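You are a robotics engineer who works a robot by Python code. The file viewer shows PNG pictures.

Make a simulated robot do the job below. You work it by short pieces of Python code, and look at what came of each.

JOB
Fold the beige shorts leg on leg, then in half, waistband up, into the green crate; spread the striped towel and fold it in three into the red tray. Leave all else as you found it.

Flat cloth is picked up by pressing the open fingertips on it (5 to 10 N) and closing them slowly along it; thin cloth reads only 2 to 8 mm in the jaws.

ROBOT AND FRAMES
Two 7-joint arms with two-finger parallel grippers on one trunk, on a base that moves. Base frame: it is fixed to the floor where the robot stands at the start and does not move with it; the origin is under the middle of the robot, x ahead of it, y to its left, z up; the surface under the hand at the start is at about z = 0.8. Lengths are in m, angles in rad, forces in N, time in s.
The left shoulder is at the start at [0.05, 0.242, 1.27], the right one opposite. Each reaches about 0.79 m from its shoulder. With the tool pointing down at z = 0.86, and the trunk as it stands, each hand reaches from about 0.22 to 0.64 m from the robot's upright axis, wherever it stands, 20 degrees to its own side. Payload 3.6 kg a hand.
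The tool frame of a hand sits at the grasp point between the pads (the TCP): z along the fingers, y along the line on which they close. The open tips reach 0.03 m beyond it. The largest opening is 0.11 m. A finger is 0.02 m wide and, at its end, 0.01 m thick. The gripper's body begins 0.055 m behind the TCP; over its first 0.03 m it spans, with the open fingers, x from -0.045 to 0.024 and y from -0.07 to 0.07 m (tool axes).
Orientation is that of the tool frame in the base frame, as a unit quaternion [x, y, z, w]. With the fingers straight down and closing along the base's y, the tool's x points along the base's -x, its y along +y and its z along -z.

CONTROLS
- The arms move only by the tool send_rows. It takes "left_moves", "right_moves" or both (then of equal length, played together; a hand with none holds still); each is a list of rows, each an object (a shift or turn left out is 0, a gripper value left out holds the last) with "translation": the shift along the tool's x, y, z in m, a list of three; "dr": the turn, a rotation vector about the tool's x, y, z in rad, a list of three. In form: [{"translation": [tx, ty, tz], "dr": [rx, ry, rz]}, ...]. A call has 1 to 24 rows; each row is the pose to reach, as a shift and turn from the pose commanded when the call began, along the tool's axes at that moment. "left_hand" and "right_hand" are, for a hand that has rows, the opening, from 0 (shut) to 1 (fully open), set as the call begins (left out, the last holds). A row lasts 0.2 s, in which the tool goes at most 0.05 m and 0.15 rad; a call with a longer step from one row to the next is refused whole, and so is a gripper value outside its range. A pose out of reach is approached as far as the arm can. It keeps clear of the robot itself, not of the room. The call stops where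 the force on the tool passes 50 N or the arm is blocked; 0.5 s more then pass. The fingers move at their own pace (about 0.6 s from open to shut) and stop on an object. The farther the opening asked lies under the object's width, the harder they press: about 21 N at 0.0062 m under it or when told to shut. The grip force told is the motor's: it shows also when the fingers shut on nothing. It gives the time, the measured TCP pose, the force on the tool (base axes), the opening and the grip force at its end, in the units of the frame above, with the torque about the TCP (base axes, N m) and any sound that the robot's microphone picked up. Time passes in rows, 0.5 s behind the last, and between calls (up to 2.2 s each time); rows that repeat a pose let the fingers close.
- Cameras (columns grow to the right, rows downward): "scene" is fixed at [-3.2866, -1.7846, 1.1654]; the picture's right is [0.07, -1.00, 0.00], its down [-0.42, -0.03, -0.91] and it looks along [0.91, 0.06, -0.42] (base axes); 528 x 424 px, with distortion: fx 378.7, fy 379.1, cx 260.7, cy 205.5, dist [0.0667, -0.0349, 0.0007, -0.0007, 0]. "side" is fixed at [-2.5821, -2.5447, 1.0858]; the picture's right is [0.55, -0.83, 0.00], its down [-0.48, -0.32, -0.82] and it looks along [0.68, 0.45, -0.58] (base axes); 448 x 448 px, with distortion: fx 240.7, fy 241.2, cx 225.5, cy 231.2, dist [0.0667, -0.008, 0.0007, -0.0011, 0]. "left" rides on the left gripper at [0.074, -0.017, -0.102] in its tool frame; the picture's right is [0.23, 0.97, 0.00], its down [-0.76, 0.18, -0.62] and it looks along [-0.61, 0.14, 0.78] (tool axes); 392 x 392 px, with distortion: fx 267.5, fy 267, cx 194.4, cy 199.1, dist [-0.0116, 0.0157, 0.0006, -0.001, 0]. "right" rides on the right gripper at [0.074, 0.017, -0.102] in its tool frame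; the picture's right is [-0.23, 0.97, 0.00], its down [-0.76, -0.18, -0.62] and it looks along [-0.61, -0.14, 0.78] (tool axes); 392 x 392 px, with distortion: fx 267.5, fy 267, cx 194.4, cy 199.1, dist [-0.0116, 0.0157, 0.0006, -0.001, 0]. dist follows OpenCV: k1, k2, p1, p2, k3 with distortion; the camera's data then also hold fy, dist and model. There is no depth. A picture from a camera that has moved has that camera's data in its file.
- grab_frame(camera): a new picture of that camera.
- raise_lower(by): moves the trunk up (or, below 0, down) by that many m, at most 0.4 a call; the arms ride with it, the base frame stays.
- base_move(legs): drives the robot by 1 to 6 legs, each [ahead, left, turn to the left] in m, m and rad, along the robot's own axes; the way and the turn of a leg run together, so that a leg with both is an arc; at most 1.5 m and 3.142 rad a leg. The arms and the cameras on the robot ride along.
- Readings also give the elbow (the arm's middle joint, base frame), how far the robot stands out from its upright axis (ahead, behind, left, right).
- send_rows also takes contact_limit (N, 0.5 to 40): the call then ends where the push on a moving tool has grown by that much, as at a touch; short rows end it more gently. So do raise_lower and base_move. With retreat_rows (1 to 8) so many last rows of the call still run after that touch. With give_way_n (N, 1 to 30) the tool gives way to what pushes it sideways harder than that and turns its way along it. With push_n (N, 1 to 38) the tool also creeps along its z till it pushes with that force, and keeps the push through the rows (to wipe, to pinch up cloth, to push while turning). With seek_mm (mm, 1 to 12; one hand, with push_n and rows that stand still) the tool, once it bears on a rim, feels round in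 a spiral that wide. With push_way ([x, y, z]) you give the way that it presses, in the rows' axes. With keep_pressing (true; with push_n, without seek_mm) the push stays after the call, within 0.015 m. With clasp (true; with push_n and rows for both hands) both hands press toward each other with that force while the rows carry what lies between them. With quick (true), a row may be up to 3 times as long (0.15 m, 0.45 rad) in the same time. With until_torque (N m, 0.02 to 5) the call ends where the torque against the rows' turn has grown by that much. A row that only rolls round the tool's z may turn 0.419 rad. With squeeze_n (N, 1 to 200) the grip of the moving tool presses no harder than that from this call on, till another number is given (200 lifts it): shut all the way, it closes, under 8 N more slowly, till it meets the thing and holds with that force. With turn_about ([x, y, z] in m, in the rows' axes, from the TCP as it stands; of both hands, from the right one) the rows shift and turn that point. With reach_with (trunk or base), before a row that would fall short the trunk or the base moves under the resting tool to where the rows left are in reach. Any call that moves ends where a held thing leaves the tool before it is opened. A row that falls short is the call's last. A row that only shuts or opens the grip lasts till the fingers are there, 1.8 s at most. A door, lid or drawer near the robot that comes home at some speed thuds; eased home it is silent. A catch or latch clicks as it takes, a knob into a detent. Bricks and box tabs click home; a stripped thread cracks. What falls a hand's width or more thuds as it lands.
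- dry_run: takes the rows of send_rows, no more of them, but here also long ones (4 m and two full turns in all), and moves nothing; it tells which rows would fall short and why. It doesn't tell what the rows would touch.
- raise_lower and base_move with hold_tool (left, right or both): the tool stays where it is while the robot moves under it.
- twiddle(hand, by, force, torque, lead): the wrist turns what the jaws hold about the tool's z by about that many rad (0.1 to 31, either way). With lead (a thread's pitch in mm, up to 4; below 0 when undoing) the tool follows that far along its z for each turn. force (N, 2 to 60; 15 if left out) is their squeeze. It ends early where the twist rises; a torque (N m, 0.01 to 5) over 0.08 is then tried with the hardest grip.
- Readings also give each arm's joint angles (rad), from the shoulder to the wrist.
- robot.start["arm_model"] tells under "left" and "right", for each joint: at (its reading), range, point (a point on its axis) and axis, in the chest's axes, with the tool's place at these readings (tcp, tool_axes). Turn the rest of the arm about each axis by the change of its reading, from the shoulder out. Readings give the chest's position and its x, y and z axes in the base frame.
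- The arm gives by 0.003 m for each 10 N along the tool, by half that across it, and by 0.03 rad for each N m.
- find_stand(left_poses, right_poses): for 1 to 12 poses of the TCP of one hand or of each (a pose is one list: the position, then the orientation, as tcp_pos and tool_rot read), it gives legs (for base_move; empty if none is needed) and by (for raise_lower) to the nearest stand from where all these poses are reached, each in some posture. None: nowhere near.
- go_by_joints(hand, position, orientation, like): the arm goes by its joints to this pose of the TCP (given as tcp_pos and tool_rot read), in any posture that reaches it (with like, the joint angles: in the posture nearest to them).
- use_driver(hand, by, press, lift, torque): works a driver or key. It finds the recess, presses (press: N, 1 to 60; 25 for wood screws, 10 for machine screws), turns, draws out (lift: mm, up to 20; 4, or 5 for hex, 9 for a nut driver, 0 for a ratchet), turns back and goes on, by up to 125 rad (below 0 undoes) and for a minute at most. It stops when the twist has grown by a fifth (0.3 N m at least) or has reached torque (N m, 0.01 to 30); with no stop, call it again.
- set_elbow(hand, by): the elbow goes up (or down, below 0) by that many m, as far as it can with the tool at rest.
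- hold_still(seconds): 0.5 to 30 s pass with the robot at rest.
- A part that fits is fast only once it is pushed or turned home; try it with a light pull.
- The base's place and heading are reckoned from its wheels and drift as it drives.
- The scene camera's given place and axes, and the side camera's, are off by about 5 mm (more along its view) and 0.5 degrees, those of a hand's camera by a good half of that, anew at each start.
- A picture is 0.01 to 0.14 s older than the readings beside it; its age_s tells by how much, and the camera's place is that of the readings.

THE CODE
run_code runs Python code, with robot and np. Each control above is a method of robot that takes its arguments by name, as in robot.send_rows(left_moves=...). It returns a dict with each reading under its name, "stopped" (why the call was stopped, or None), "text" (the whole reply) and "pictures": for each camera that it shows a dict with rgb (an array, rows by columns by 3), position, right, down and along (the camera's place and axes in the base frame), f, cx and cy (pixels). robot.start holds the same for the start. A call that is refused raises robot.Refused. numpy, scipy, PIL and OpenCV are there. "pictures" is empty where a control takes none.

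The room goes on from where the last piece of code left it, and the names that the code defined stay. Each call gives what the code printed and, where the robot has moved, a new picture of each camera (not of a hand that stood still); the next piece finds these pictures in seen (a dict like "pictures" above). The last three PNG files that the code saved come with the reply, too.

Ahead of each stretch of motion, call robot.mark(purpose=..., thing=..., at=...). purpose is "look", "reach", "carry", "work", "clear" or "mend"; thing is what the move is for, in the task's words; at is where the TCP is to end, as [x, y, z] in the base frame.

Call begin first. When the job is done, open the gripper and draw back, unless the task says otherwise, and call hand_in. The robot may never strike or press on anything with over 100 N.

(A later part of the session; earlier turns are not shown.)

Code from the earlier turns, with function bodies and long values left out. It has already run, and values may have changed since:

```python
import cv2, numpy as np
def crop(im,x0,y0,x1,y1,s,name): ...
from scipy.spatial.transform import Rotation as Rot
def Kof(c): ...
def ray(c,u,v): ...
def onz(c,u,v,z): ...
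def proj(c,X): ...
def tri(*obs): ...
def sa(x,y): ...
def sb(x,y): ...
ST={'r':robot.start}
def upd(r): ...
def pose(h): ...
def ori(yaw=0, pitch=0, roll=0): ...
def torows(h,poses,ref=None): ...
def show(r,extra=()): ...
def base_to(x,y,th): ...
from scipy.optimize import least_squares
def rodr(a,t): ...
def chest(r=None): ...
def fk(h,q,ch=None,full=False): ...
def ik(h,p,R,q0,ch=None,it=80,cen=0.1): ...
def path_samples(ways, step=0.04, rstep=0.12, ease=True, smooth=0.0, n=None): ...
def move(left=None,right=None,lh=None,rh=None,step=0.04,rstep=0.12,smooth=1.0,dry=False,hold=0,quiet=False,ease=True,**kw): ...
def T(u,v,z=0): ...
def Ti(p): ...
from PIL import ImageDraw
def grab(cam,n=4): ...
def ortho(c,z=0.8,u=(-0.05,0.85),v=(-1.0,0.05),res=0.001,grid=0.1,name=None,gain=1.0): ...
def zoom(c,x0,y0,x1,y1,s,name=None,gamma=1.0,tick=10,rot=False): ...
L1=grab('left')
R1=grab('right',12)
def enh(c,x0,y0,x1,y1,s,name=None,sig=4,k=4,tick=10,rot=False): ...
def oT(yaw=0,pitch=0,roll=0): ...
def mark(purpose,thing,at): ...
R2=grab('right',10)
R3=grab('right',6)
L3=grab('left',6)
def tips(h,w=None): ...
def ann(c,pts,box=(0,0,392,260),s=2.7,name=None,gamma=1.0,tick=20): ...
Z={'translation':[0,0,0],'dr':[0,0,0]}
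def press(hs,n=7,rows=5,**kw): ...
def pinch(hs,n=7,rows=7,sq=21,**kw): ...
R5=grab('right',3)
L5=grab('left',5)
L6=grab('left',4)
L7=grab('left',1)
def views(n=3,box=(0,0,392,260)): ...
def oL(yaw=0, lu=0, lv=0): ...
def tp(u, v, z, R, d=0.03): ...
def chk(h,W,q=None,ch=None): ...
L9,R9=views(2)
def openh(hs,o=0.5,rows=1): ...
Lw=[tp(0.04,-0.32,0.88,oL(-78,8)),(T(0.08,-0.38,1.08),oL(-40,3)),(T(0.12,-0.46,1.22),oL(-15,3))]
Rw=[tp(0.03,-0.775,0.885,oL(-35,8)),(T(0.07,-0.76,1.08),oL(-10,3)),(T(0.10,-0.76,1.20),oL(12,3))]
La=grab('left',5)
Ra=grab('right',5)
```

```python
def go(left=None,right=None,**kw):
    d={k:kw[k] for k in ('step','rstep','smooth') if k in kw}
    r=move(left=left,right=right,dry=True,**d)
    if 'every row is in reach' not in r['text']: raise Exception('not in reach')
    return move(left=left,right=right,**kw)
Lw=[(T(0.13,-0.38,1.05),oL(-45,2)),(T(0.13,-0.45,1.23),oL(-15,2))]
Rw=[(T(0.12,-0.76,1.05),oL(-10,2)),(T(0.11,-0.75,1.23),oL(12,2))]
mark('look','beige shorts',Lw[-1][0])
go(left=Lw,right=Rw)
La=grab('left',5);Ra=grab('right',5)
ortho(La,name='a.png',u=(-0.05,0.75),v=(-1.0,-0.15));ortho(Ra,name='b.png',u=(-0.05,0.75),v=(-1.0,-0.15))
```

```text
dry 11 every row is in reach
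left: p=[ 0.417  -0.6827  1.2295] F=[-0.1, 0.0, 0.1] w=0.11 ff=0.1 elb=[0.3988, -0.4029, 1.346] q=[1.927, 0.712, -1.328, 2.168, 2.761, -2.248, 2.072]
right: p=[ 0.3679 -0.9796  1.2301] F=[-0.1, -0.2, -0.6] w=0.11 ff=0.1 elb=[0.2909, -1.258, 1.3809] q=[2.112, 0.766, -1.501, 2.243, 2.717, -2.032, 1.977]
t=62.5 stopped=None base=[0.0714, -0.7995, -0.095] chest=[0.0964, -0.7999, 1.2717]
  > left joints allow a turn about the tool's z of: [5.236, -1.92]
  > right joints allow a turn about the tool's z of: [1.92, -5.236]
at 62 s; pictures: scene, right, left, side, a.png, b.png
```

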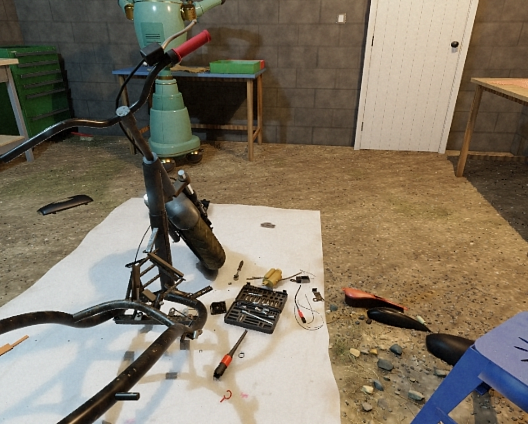

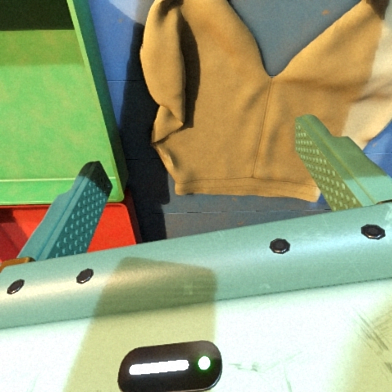

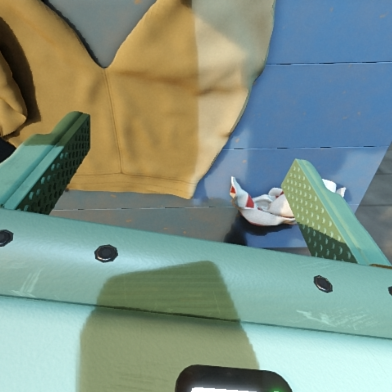

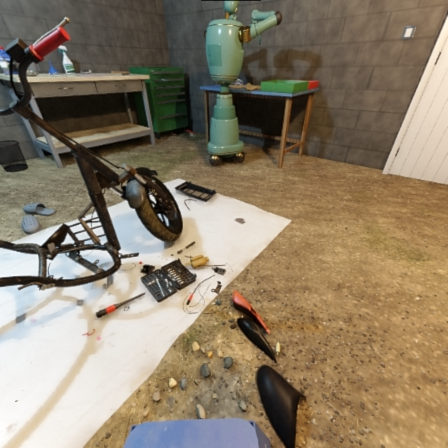

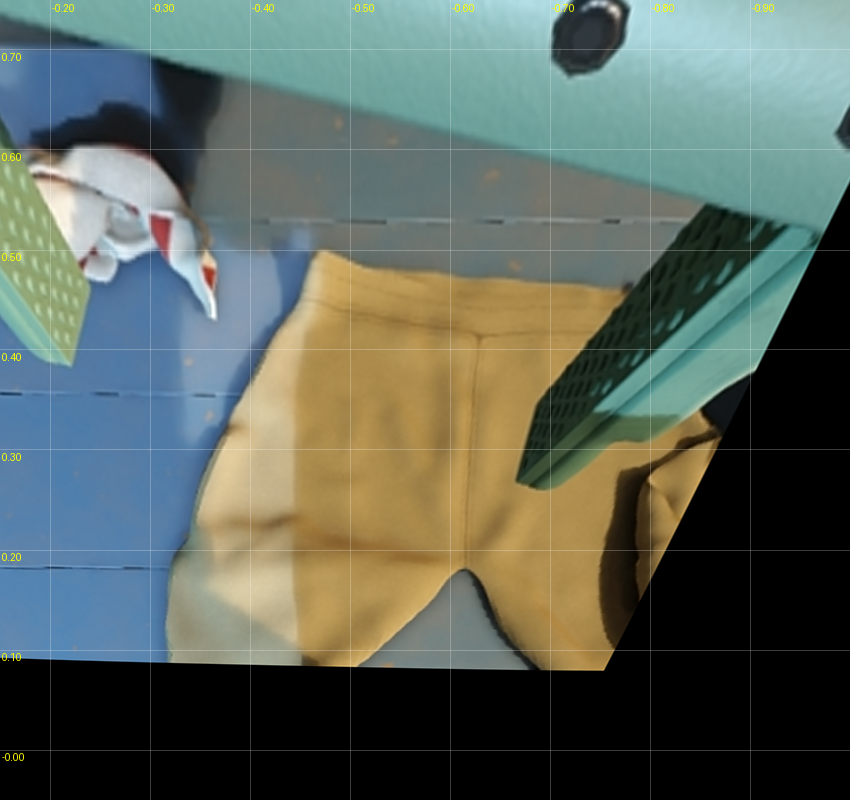

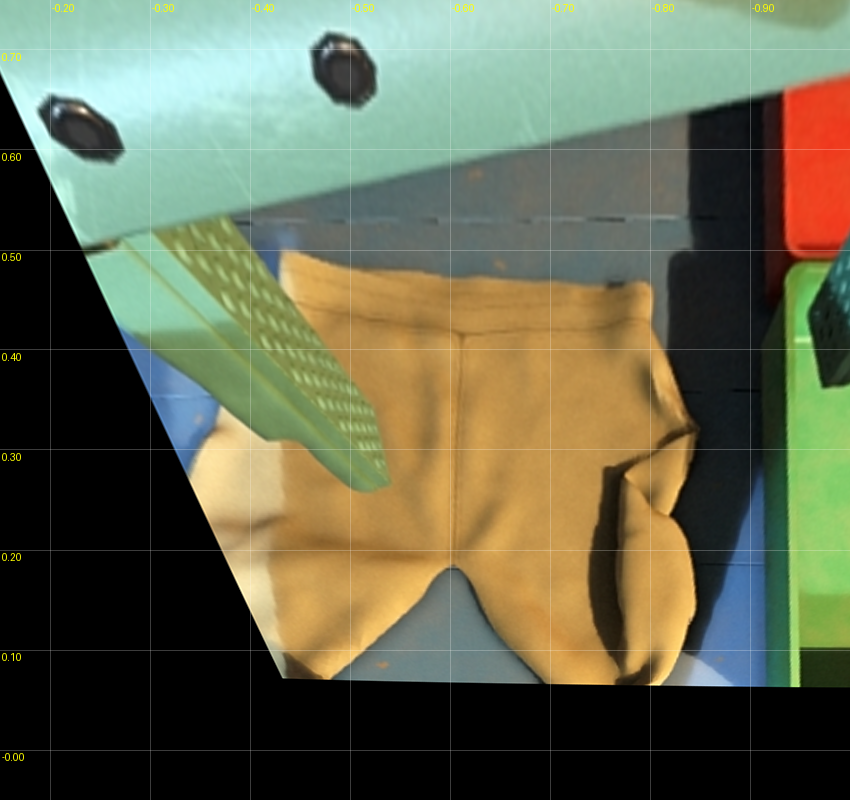

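```python
Ra=grab('right',10);La=grab('left',8)
zoom(Ra,120,0,330,215,5,'a.png',rot=True,gamma=1.2);zoom(La,0,0,290,215,3.8,'b.png',rot=True,tick=20);enh(Ra,120,0,330,215,5,'c.png',rot=True,sig=2.5,k=4)
```

```text
at 62 s; pictures: a.png, b.png, c.png
```

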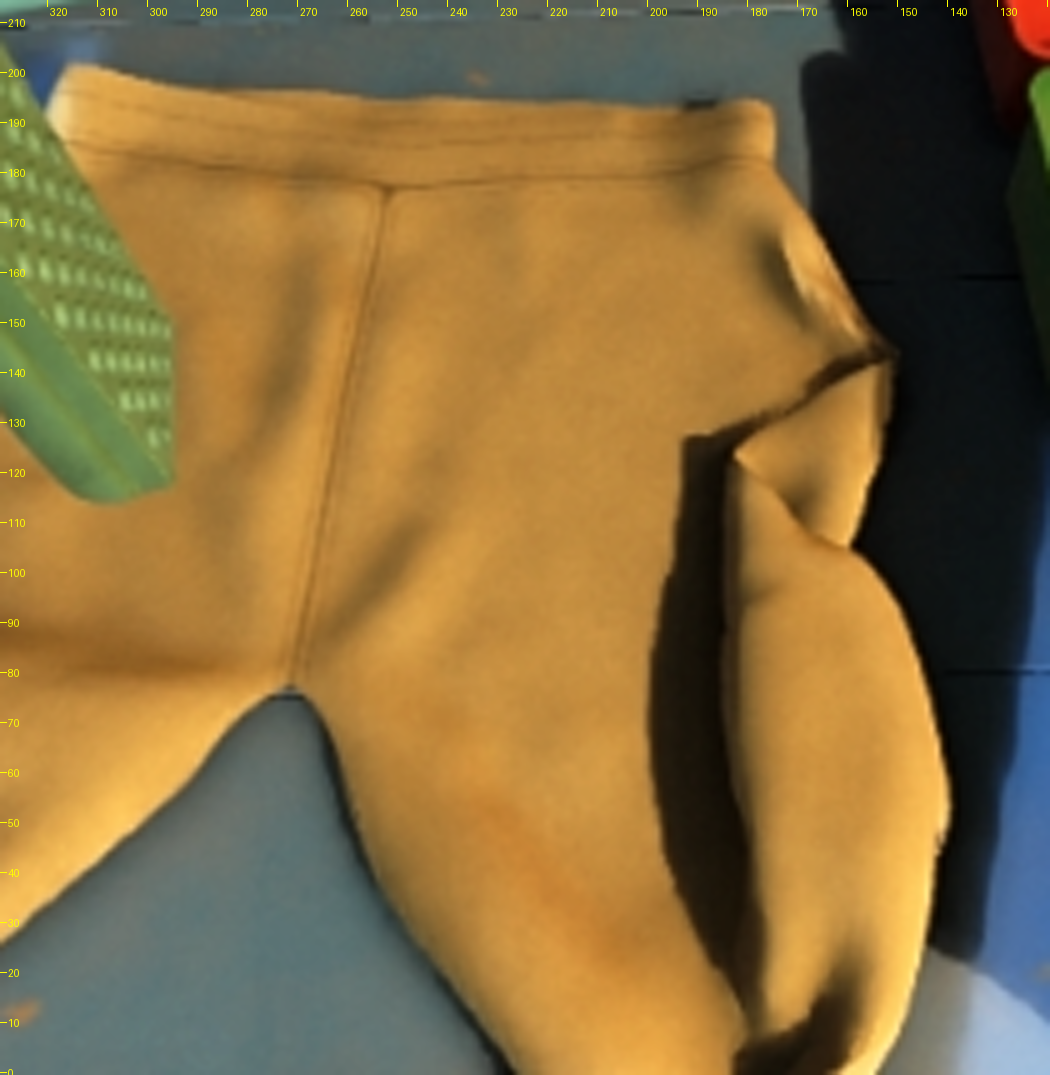

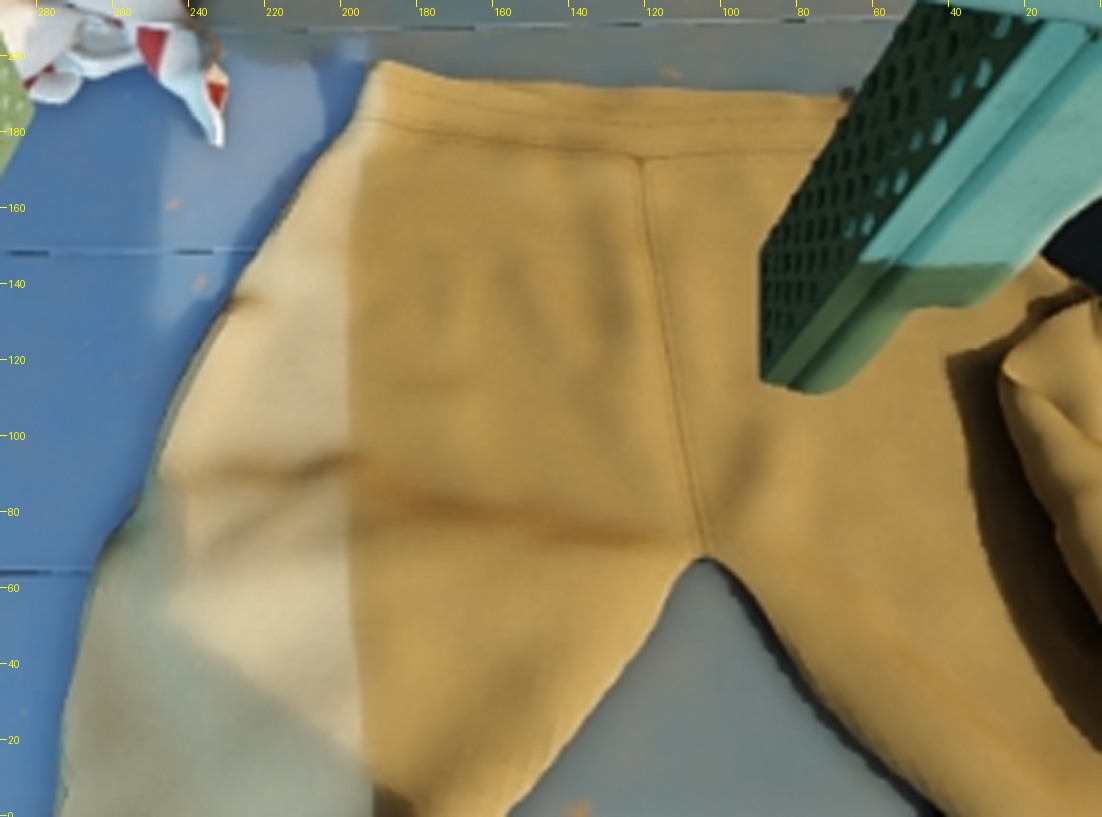

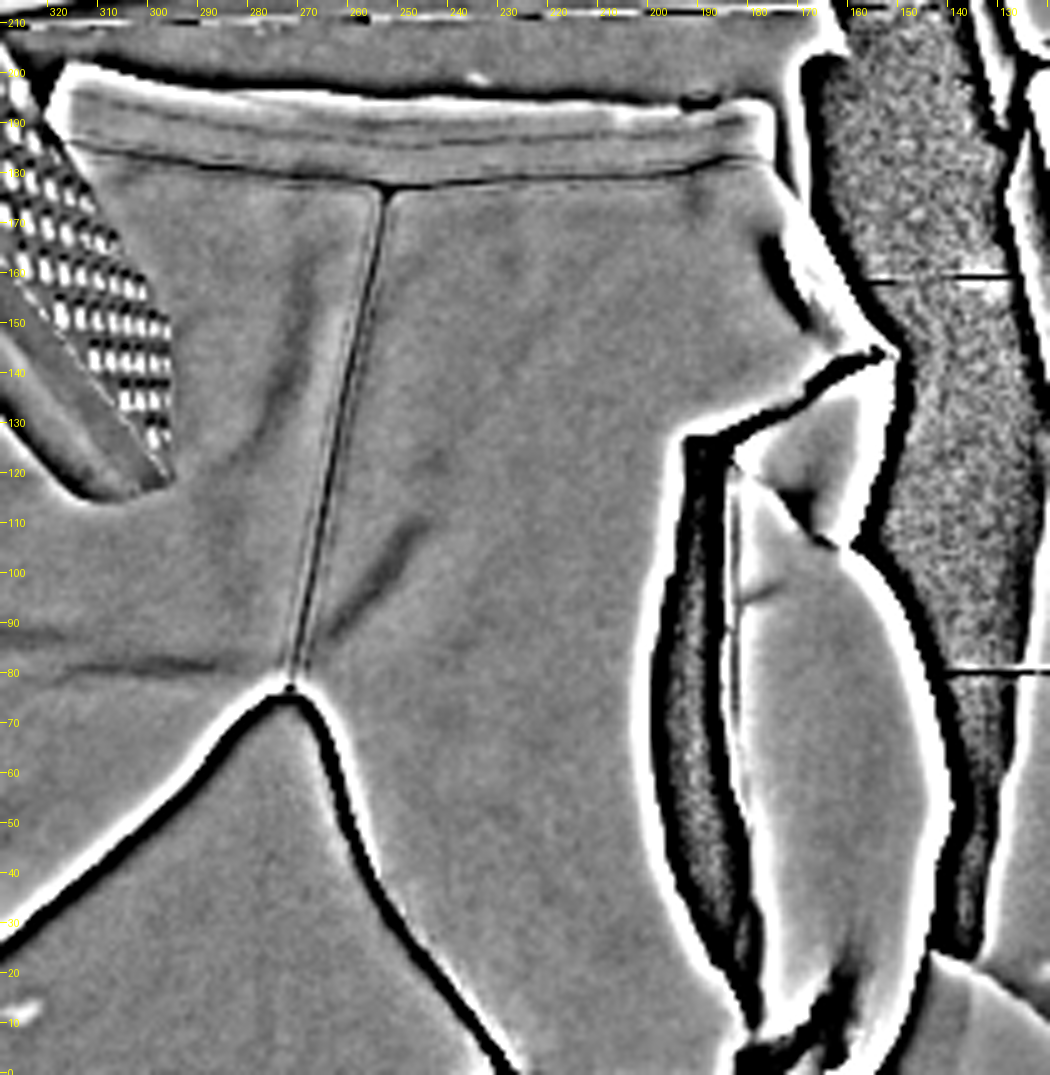

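```python
def blobs(c):
    im=c['rgb'].astype(float)+6
    g=np.log(im[:,:,0]/im[:,:,2]);s=cv2.GaussianBlur(g,(0,0),1.0)
    bg=cv2.medianBlur(np.clip(s*80+128,0,255).astype(np.uint8),21).astype(float)/80-1.6
    hp=s-bg
    n,lab,st,cen=cv2.connectedComponentsWithStats((hp>0.10).astype(np.uint8))
    out=[]
    for i in range(1,n):
        x,y,w,h,a=st[i]
        if a<4 or max(w,h)>24 or x<3 or y<3 or x+w>388 or y+h>235: continue
        ring=im[max(0,y-4):y+h+4,max(0,x-4):x+w+4];m=lab[max(0,y-4):y+h+4,max(0,x-4):x+w+4]!=i
        rr=ring[m];q=np.log(rr[:,0]/rr[:,2]);gb=np.log(rr[:,1]/rr[:,2])
        if q.std()>0.06 or q.mean()>0.15 or gb.mean()>0.1 or hp[lab==i].max()<0.14: continue
        ww=hp*(lab==i);yy,xx=np.nonzero(lab==i);wv=ww[yy,xx]
        out.append(((xx*wv).sum()/wv.sum(),(yy*wv).sum()/wv.sum()))
    return out
IM={'R1':(R1,'right',0),'R2':(R2,'right',0),'L1':(L1,'left',0),'R3':(R3,'right',1),'L3':(L3,'left',1),'L5':(L5,'left',1),'L6':(L6,'left',1),'L7':(L7,'left',1),'La':(La,'left',1),'Ra':(Ra,'right',1),'L9':(L9,'left',1),'R9':(R9,'right',1),'R5':(R5,'right',1)}
ob=[]
for k,(c,h,s) in IM.items():
    b=blobs(c)
    for uv in b: ob.append((k,uv,Ti(onz(c,*uv,0.8))[:2]))
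    print(k,len(b))
from scipy.cluster.hierarchy import fclusterdata
X=np.array([o[2] for o in ob]);cl=fclusterdata(X,0.017,'distance',method='average')
groups=[]
for g in set(cl):
    m=[ob[i] for i in np.nonzero(cl==g)[0]]
    if len(m)>1 and len({x[0] for x in m})==len(m): groups.append(m);print([(x[0],tuple(x[2].round(3).tolist())) for x in m])
```

```text
R1 17
R2 4
L1 12
R3 2
L3 12
L5 11
L6 2
L7 0
La 5
Ra 4
L9 4
R9 2
R5 0
[('L1', (0.286, -0.137)), ('La', (0.287, -0.14))]
[('L1', (0.277, -0.111)), ('La', (0.279, -0.114))]
[('L1', (0.112, -0.135)), ('La', (0.114, -0.138))]
[('R1', (0.265, -0.865)), ('R2', (0.264, -0.866)), ('R3', (0.265, -0.868)), ('Ra', (0.264, -0.867))]
[('R1', (0.229, -0.628)), ('R2', (0.229, -0.63)), ('L3', (0.224, -0.635)), ('L5', (0.225, -0.632)), ('L6', (0.224, -0.633))]
[('R1', (0.139, -0.652)), ('L3', (0.133, -0.657)), ('L5', (0.134, -0.655))]
[('R1', (0.114, -0.744)), ('L5', (0.109, -0.747))]
[('R1', (0.224, -0.455)), ('L1', (0.222, -0.463)), ('L3', (0.222, -0.461))]
[('R1', (0.261, -0.528)), ('R2', (0.261, -0.53)), ('L1', (0.258, -0.537)), ('L3', (0.258, -0.535)), ('L5', (0.258, -0.533)), ('L6', (0.257, -0.535))]
[('R1', (0.279, -0.474)), ('L1', (0.276, -0.483)), ('L3', (0.276, -0.481)), ('L5', (0.276, -0.479))]
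[('L3', (0.172, -0.537)), ('L5', (0.174, -0.544))]
[('R1', (0.388, -0.326)), ('L1', (0.388, -0.336)), ('L3', (0.387, -0.334))]
[('R1', (0.333, -0.347)), ('L1', (0.333, -0.357)), ('L3', (0.332, -0.355)), ('L9', (0.332, -0.351))]
[('R1', (0.325, -0.399)), ('L1', (0.325, -0.409)), ('L3', (0.324, -0.406)), ('L5', (0.324, -0.404))]
[('L3', (0.275, -0.314)), ('L9', (0.276, -0.311))]
[('L1', (0.213, -0.335)), ('L9', (0.213, -0.33))]
[('L3', (0.394, -0.462)), ('L5', (0.396, -0.46))]
[('R1', (0.452, -0.472)), ('L5', (0.45, -0.479))]
[('R1', (0.435, -0.527)), ('L3', (0.431, -0.535))]
[('R1', (0.611, -0.519)), ('L5', (0.605, -0.534))]
[('R1', (0.627, -0.47)), ('L1', (0.625, -0.486))]
[('R1', (0.575, -0.623)), ('Ra', (0.575, -0.624))]
at 62 s; pictures: none, as the robot has not moved
```

```python
def corr(c,x):
    B=np.array([c['right'],c['down'],c['along']]).T
    B2=B@Rot.from_rotvec(x[:3]).as_matrix()
    d=dict(c);d['right'],d['down'],d['along']=B2.T;d['position']=np.array(c['position'])+B@x[3:6];return d
keys=list(IM);ng=len(groups)
def res(x):
    cam={'left':x[:6],'right':x[6:12]};st=x[12:14];per=x[14:14+3*len(keys)].reshape(-1,3);pts=x[14+3*len(keys):].reshape(-1,2)
    cs={}
    for i,k in enumerate(keys):
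        c,h,s=IM[k];d=corr(c,cam[h]);d['position']=d['position']+per[i]+(np.r_[st,0] if s==0 else 0);cs[k]=d
    r=[]
    for g,m in enumerate(groups):
        for k,uv,_ in m: r+=list((proj(cs[k],T(*pts[g],0.8))[0]-uv)/0.5)
    r+=list(x[[0,1,2,6,7,8]]/0.007)+list(x[[3,4,5,9,10,11]]/0.004)+list(st/0.004)+list(per.ravel()/0.0012)
    return np.array(r)
x0=np.r_[np.zeros(14+3*len(keys)),np.array([np.mean([a[2] for a in m],0) for m in groups]).ravel()]
sol=least_squares(res,x0,loss='soft_l1',x_scale=0.01,max_nfev=30)
print(np.sqrt(np.mean(res(x0)**2)),np.sqrt(np.mean(sol.fun**2)),sol.x[:14])
CAL={'left':sol.x[:6].copy(),'right':sol.x[6:12].copy()}
grab0=grab
def grab(cam,n=4):
    c=grab0(cam,n);return corr(c,CAL[cam]) if cam in CAL else c
Lc=corr(La,CAL['left']);Rc=corr(Ra,CAL['right'])
for k,(a,b) in {'seam top':((121,173),(252,177)),'crotch':((104.5,68),(271.5,77)),'waistL':((189,198.5),(315,202)),'spot':((112.5,195),(233.5,199))}.items():
    X,e=tri((Lc,*a),(Rc,*b));print(k,Ti(X),e)
for uv in [(176,194),(175,183)]: print(Ti(onz(Rc,*uv,0.81)))
for uv in [(189,198.5),(196,183),(232,176)]: print(Ti(onz(Lc,*uv,0.812)))
```

```text
2.729539810531424 0.9506043210720228 [ 0.0027  0.0084 -0.0018  0.0004  0.0037  0.0026  0.0026 -0.0064  0.0048
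 -0.0015  0.0017 -0.0006  0.0009 -0.0013]
seam top [ 0.4095 -0.6194  0.8123] [0.0009, 0.0009]
crotch [ 0.1847 -0.6076  0.8047] [0.0003, 0.0003]
waistL [ 0.4692 -0.4624  0.839 ] [0.0006, 0.0006]
spot [ 0.4839 -0.6572  0.8032] [0.0001, 0.0001]
[ 0.4577 -0.8044  0.81  ]
[ 0.4231 -0.8045  0.81  ]
[ 0.4927 -0.4632  0.812 ]
[ 0.4441 -0.4449  0.812 ]
[ 0.4254 -0.3594  0.812 ]
at 62 s; pictures: none, as the robot has not moved
```

```python
Lw=[tp(0.36,-0.455,0.99,oL(-3,22)),tp(0.425,-0.462,0.875,oL(0,30))]
Rw=[tp(0.35,-0.78,0.99,oL(3,22)),tp(0.415,-0.787,0.875,oL(0,30))]
move(left=Lw+[tp(0.445,-0.462,0.80,oL(0,30))],right=Rw+[tp(0.435,-0.787,0.80,oL(0,30))],dry=True)
mark('reach','beige shorts, waistband ends',Lw[-1][0])
go(left=Lw,right=Rw,lh=0.65,rh=0.65)
Lb=grab('left',4);Rb=grab('right',4)
def annr(c,pts,name,box=(0,0,392,260),s=2.7,gamma=1.0):
    im=zoom(c,*box,s,gamma=gamma,tick=20,rot=True);d=ImageDraw.Draw(im)
    if len(pts):
      for i,(x,y) in enumerate(proj(c,np.array(pts))):
        x=im.width-(x-box[0]+.5)*s;y=im.height-(y-box[1]+.5)*s;d.ellipse([x-3,y-3,x+3,y+3],outline=(255,0,0));d.text((x+4,y),str(i),fill=(255,0,0))
    im.save(name)
annr(Lb,[T(0.445,-0.462+0.036,0.8),T(0.445,-0.462-0.036,0.805),T(0.4692,-0.4624,0.839)],'a.png')
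annr(Rb,[T(0.435,-0.787+0.036,0.805),T(0.435,-0.787-0.036,0.8),T(0.4577,-0.8044,0.81)],'b.png')
```

```text
dry 15 every row is in reach
dry 13 every row is in reach
left: p=[ 0.6939 -0.7247  0.9005] F=[0.4, 0.5, 0.1] w=0.072 ff=0.1 elb=[0.3969, -0.511, 1.098] q=[1.018, 0.326, -1.152, 1.213, 0.951, -1.367, 1.244]
right: p=[ 0.6501 -1.0463  0.8996] F=[-0.1, 0.3, -0.3] w=0.072 ff=0.0 elb=[0.3301, -1.2009, 1.14] q=[1.168, 0.536, -1.457, 1.342, 1.072, -1.206, 1.34]
t=65.5 stopped=None base=[0.0714, -0.7995, -0.095] chest=[0.0965, -0.7997, 1.2706]
  > left joints allow a turn about the tool's z of: [4.538, -2.443]
  > right joints allow a turn about the tool's z of: [2.618, -4.712]
at 65 s; pictures: scene, right, left, side, a.png, b.png
```

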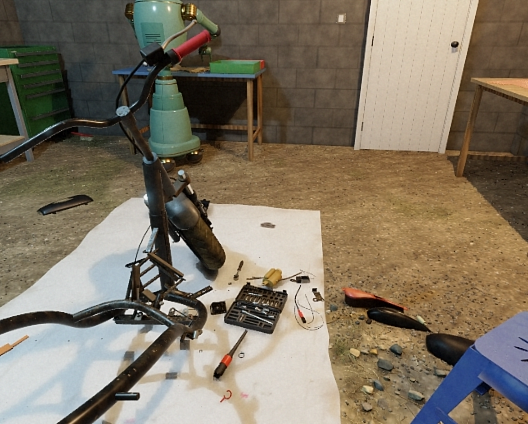

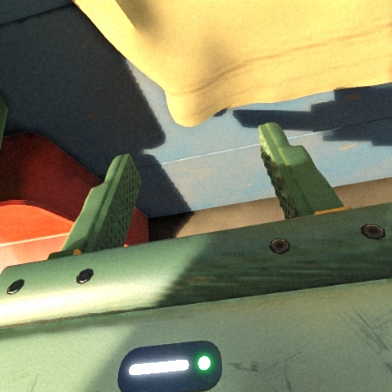

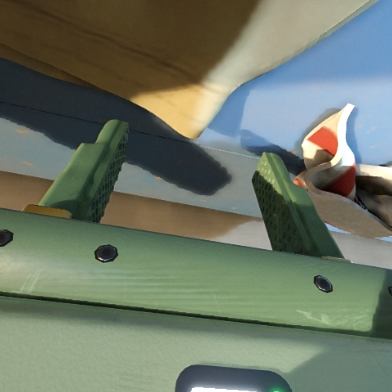

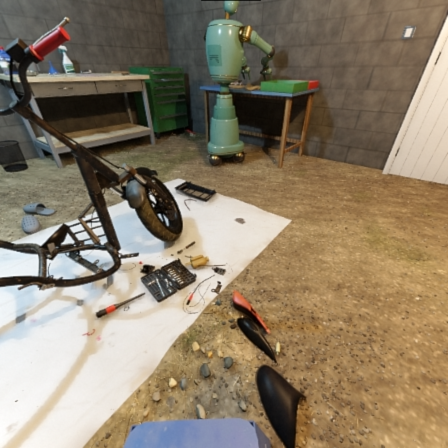

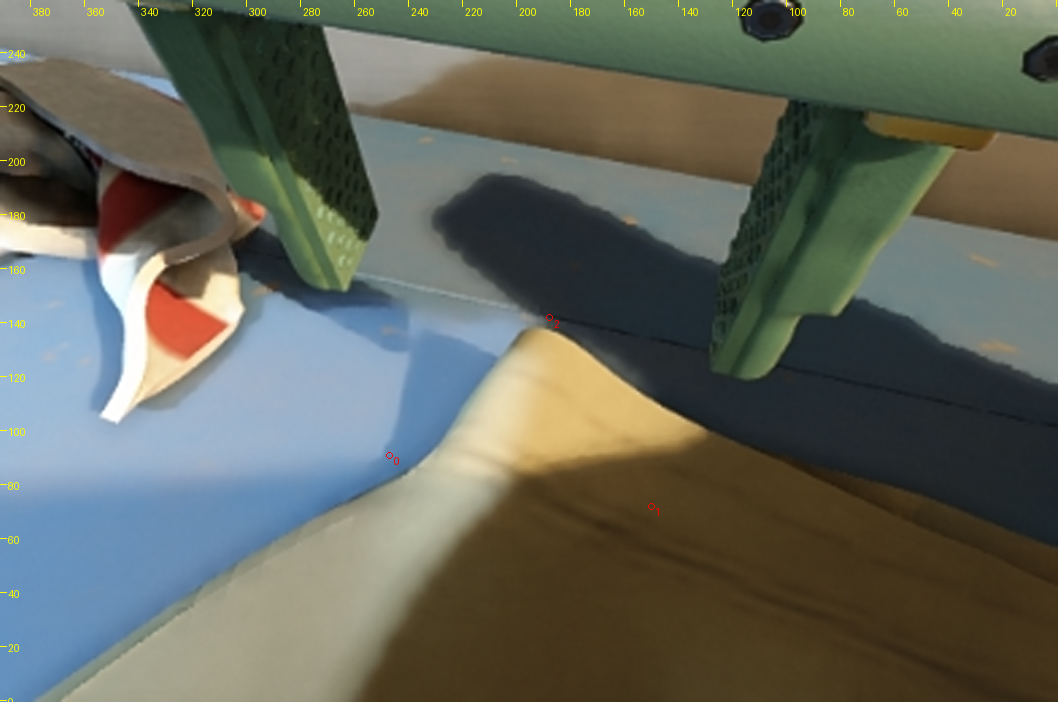

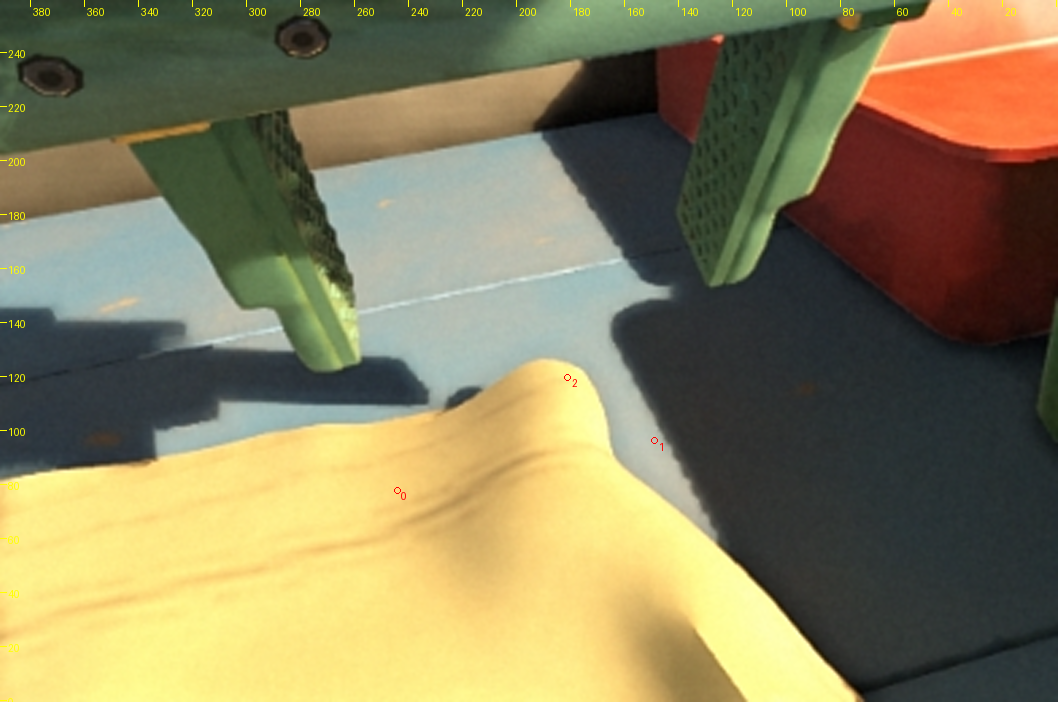

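```python
def dway(h): return [float(x) for x in pose(h)[1].inv().apply([0,0,-1])]
Lw=[tp(0.455,-0.460,0.818,oL(0,30))];Rw=[tp(0.444,-0.787,0.818,oL(0,30))]
mark('reach','beige shorts, waistband ends',Lw[-1][0])
go(left=Lw,right=Rw,step=0.02,quiet=True)
press(['left','right'],rows=5,push_way=dway('left'))
pinch(['left','right'],push_way=dway('left'))
Lb=grab('left',2);Rb=grab('right',2);annr(Lb,[],'a.png');annr(Rb,[],'b.png')
```

```text
dry 5 every row is in reach
left: p=[ 0.7236 -0.723   0.8313] F=[-0.1, 0.2, 0.7] w=0.072 ff=0.1 elb=[0.398, -0.5672, 1.093] q=[1.018, 0.148, -1.175, 0.735, 0.862, -0.995, 0.979]
right: p=[ 0.6815 -1.0481  0.8342] F=[-1.0, -0.6, 7.7] w=0.072 ff=0.0 elb=[0.3429, -1.1471, 1.1129] q=[1.1, 0.351, -1.449, 0.922, 1.035, -0.93, 1.084]
t=68.3 stopped=None base=[0.0714, -0.7995, -0.095] chest=[0.096, -0.7999, 1.2707]
  > left joints allow a turn about the tool's z of: [4.189, -2.793]
  > right joints allow a turn about the tool's z of: [2.967, -4.189]
left: p=[ 0.7236 -0.7252  0.8296] F=[-0.2, -4.0, 8.1] w=0.0034 ff=21.2 elb=[0.3969, -0.569, 1.092] q=[1.014, 0.141, -1.173, 0.726, 0.846, -0.977, 0.979]
right: p=[ 0.6812 -1.0445  0.8345] F=[0.9, 5.3, 6.8] w=0.0062 ff=9.2 elb=[0.3418, -1.1471, 1.1119] q=[1.094, 0.351, -1.445, 0.929, 1.019, -0.925, 1.093]
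t=74.7 stopped=None base=[0.0714, -0.7995, -0.095] chest=[0.0951, -0.7994, 1.2708]
  > left joints allow a turn about the tool's z of: [4.189, -2.793]
  > right joints allow a turn about the tool's z of: [2.967, -4.189]
at 75 s; pictures: scene, right, left, side, a.png, b.png
```

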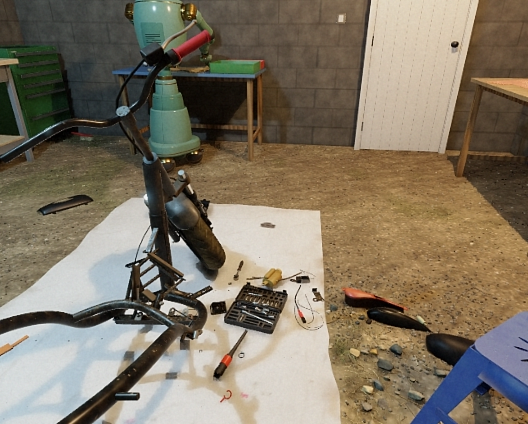

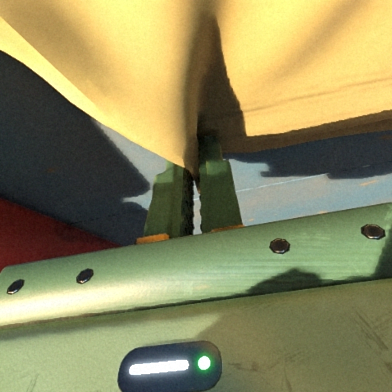

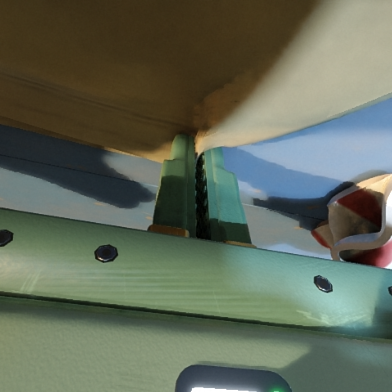

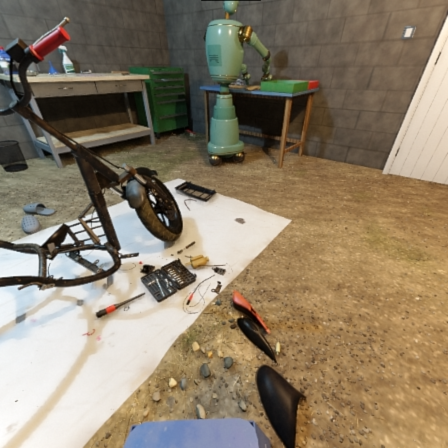

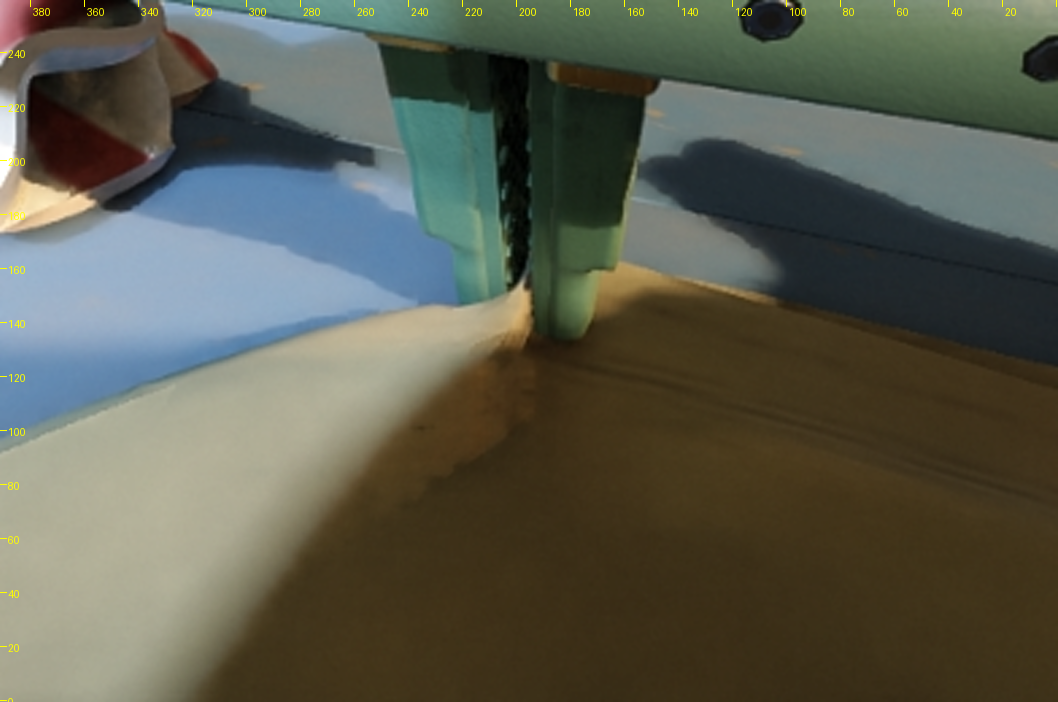

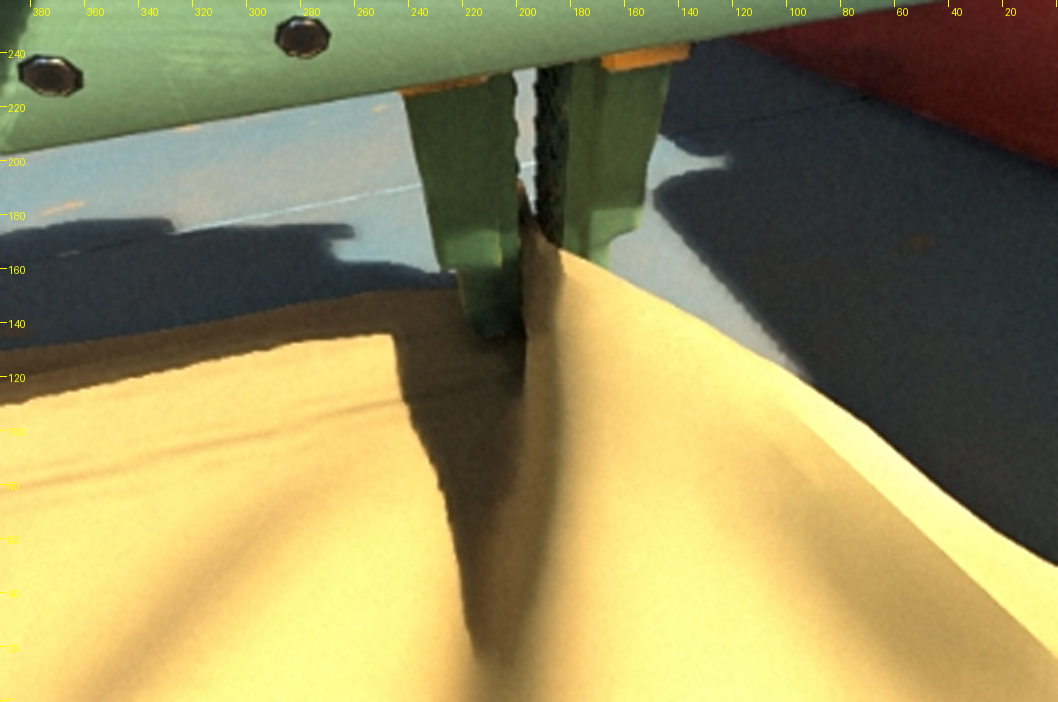

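```python
Lw=[tp(0.445,-0.462,0.86,oL(0,30)),tp(0.33,-0.45,1.08,oL(0,30)),tp(0.20,-0.44,1.31,oL(0,25))]
Rw=[tp(0.437,-0.776,0.86,oL(0,30)),tp(0.33,-0.764,1.08,oL(0,30)),tp(0.20,-0.754,1.31,oL(0,25))]
mark('work','beige shorts: hang by the waistband',Lw[-1][0])
go(left=Lw,right=Rw,step=0.04,lh=0,rh=0,squeeze_n=200,hold=2)
L9,R9=views(2)
```

```text
dry 16 every row is in reach
left: p=[ 0.4783 -0.6819  1.335 ] F=[0.0, -0.6, -1.1] w=0.0031 ff=20.8 elb=[0.3789, -0.4082, 1.4001] q=[2.154, 0.686, -1.302, 2.009, 2.615, -2.321, 2.208]
right: p=[ 0.4482 -0.9868  1.3355] F=[0.2, 0.3, -1.6] w=0.0052 ff=21.2 elb=[0.2869, -1.239, 1.4171] q=[2.243, 0.691, -1.407, 2.011, 2.574, -2.206, 2.128]
t=78.8 stopped=None base=[0.0714, -0.7995, -0.095] chest=[0.0961, -0.7999, 1.2709]
  > left joints allow a turn about the tool's z of: [5.585, -1.396]
  > right joints allow a turn about the tool's z of: [1.396, -5.585]
at 83 s; pictures: scene, right, left, side, a.png, b.png, c.png
```

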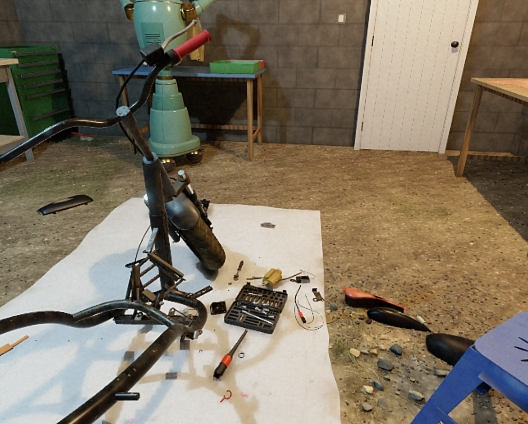

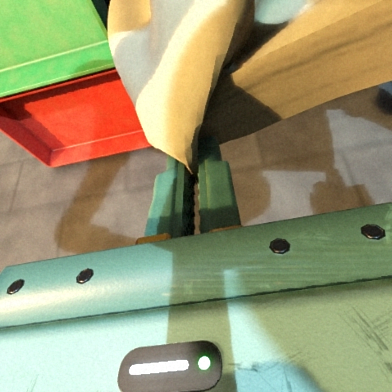

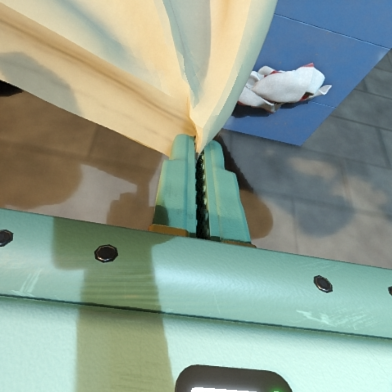

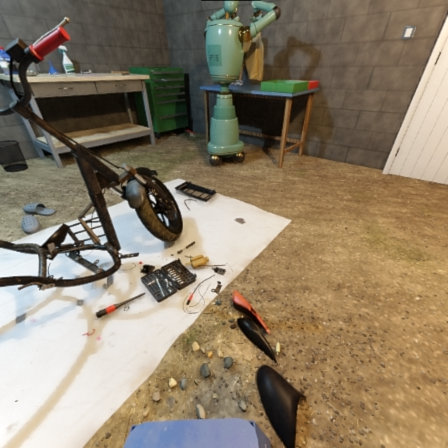

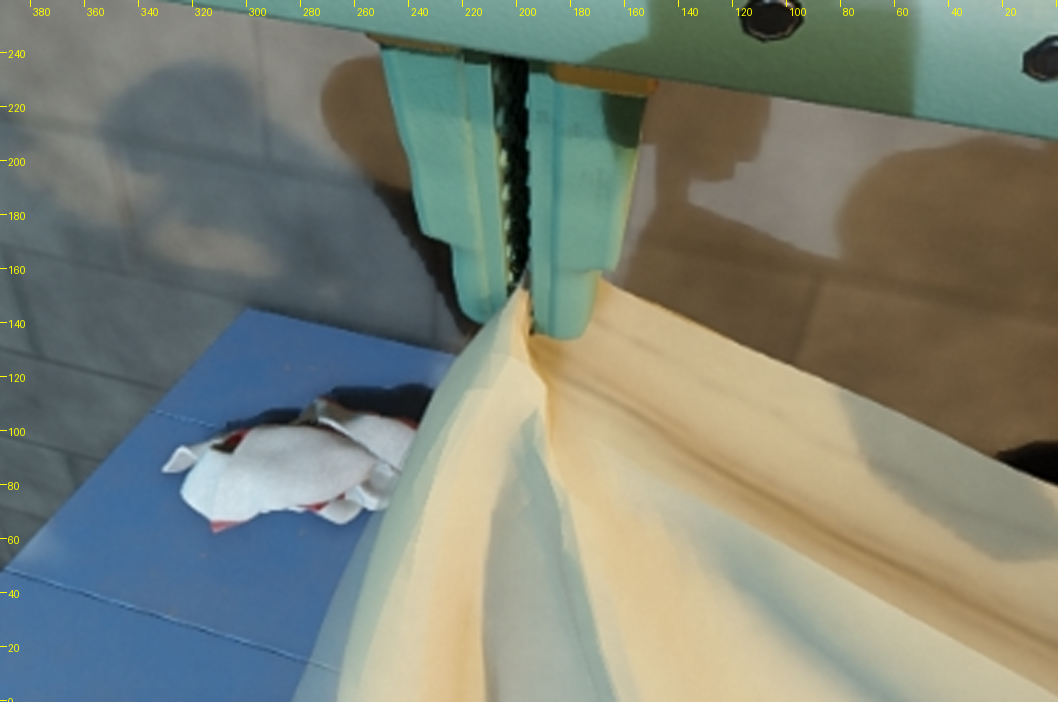

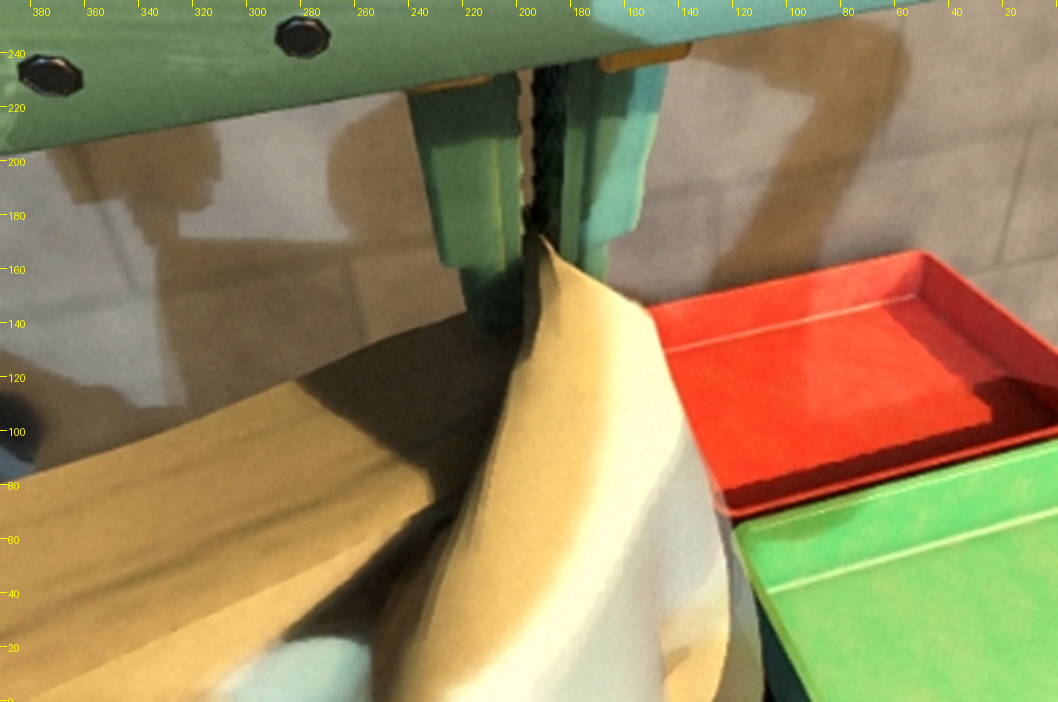

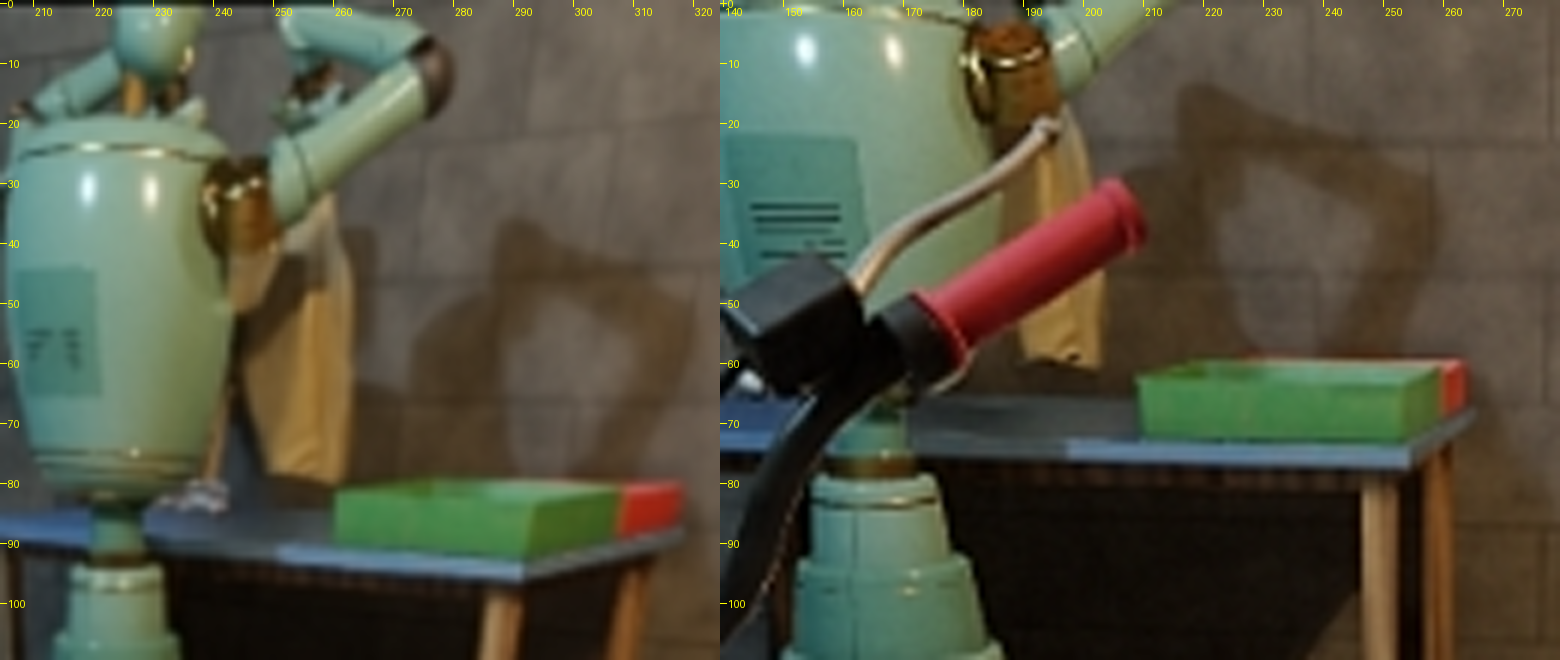

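```python
def both(ws,vl,vr,yl=0,yr=0):
    return [tp(u,vl,z,oL(yl,l)) for u,z,l in ws],[tp(u,vr,z,oL(yr,l)) for u,z,l in ws]
Lw,Rw=both([(0.10,1.285,12),(0.075,1.24,8),(0.11,1.19,10),(0.28,1.01,20),(0.43,0.855,30),(0.46,0.815,31)],-0.428,-0.742)
chk('left',Lw)
mark('work','beige shorts: lay flat',Lw[-1][0])
go(left=Lw,right=Rw,step=0.03)
L9,R9=views(2)
```

```text
left [ 0.094 -0.428  1.314] [ 2.56  0.81 -1.67  2.21  2.84 -1.98  2.04] err 0.0044 mg 0.02 [-0.01 -0.15  1.45]
left [ 0.071 -0.428  1.27 ] [ 2.48  0.84 -1.66  2.35  2.8  -1.9   2.09] err 0.0 mg 0.06 [-0.   -0.14  1.44]
left [ 0.105 -0.428  1.22 ] [ 2.32  0.84 -1.71  2.38  2.53 -1.81  2.07] err 0.0 mg 0.13 [ 0.02 -0.14  1.41]
left [ 0.27  -0.428  1.038] [ 1.52  0.75 -1.58  2.    1.62 -1.69  1.8 ] err 0.0 mg 0.51 [ 0.09 -0.16  1.24]
left [ 0.415 -0.428  0.881] [ 1.09  0.41 -1.33  1.16  1.01 -1.18  1.22] err 0.0 mg 0.81 [ 0.1  -0.26  1.12]
left [ 0.445 -0.428  0.841] [ 1.04  0.23 -1.22  0.8   0.91 -0.98  0.98] err 0.0 mg 0.64 [ 0.1  -0.31  1.1 ]
dry 26 every row is in reach
left: p=[ 0.734  -0.6918  0.8421] F=[-0.2, -0.3, -0.1] w=0.0031 ff=20.8 elb=[0.4161, -0.5369, 1.125] q=[1.162, 0.257, -1.546, 0.798, 1.08, -0.88, 1.082]
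right: p=[ 0.7019 -1.0043  0.8416] F=[-0.2, 0.2, -0.1] w=0.0052 ff=21.0 elb=[0.3609, -1.1028, 1.1201] q=[1.143, 0.202, -1.501, 0.777, 1.033, -0.918, 1.117]
t=90.0 stopped=None base=[0.0714, -0.7995, -0.095] chest=[0.0966, -0.7999, 1.2714]
  > left joints allow a turn about the tool's z of: [4.189, -2.094]
  > right joints allow a turn about the tool's z of: [2.094, -4.189]
at 90 s; pictures: scene, right, left, side, a.png, b.png, c.png
```

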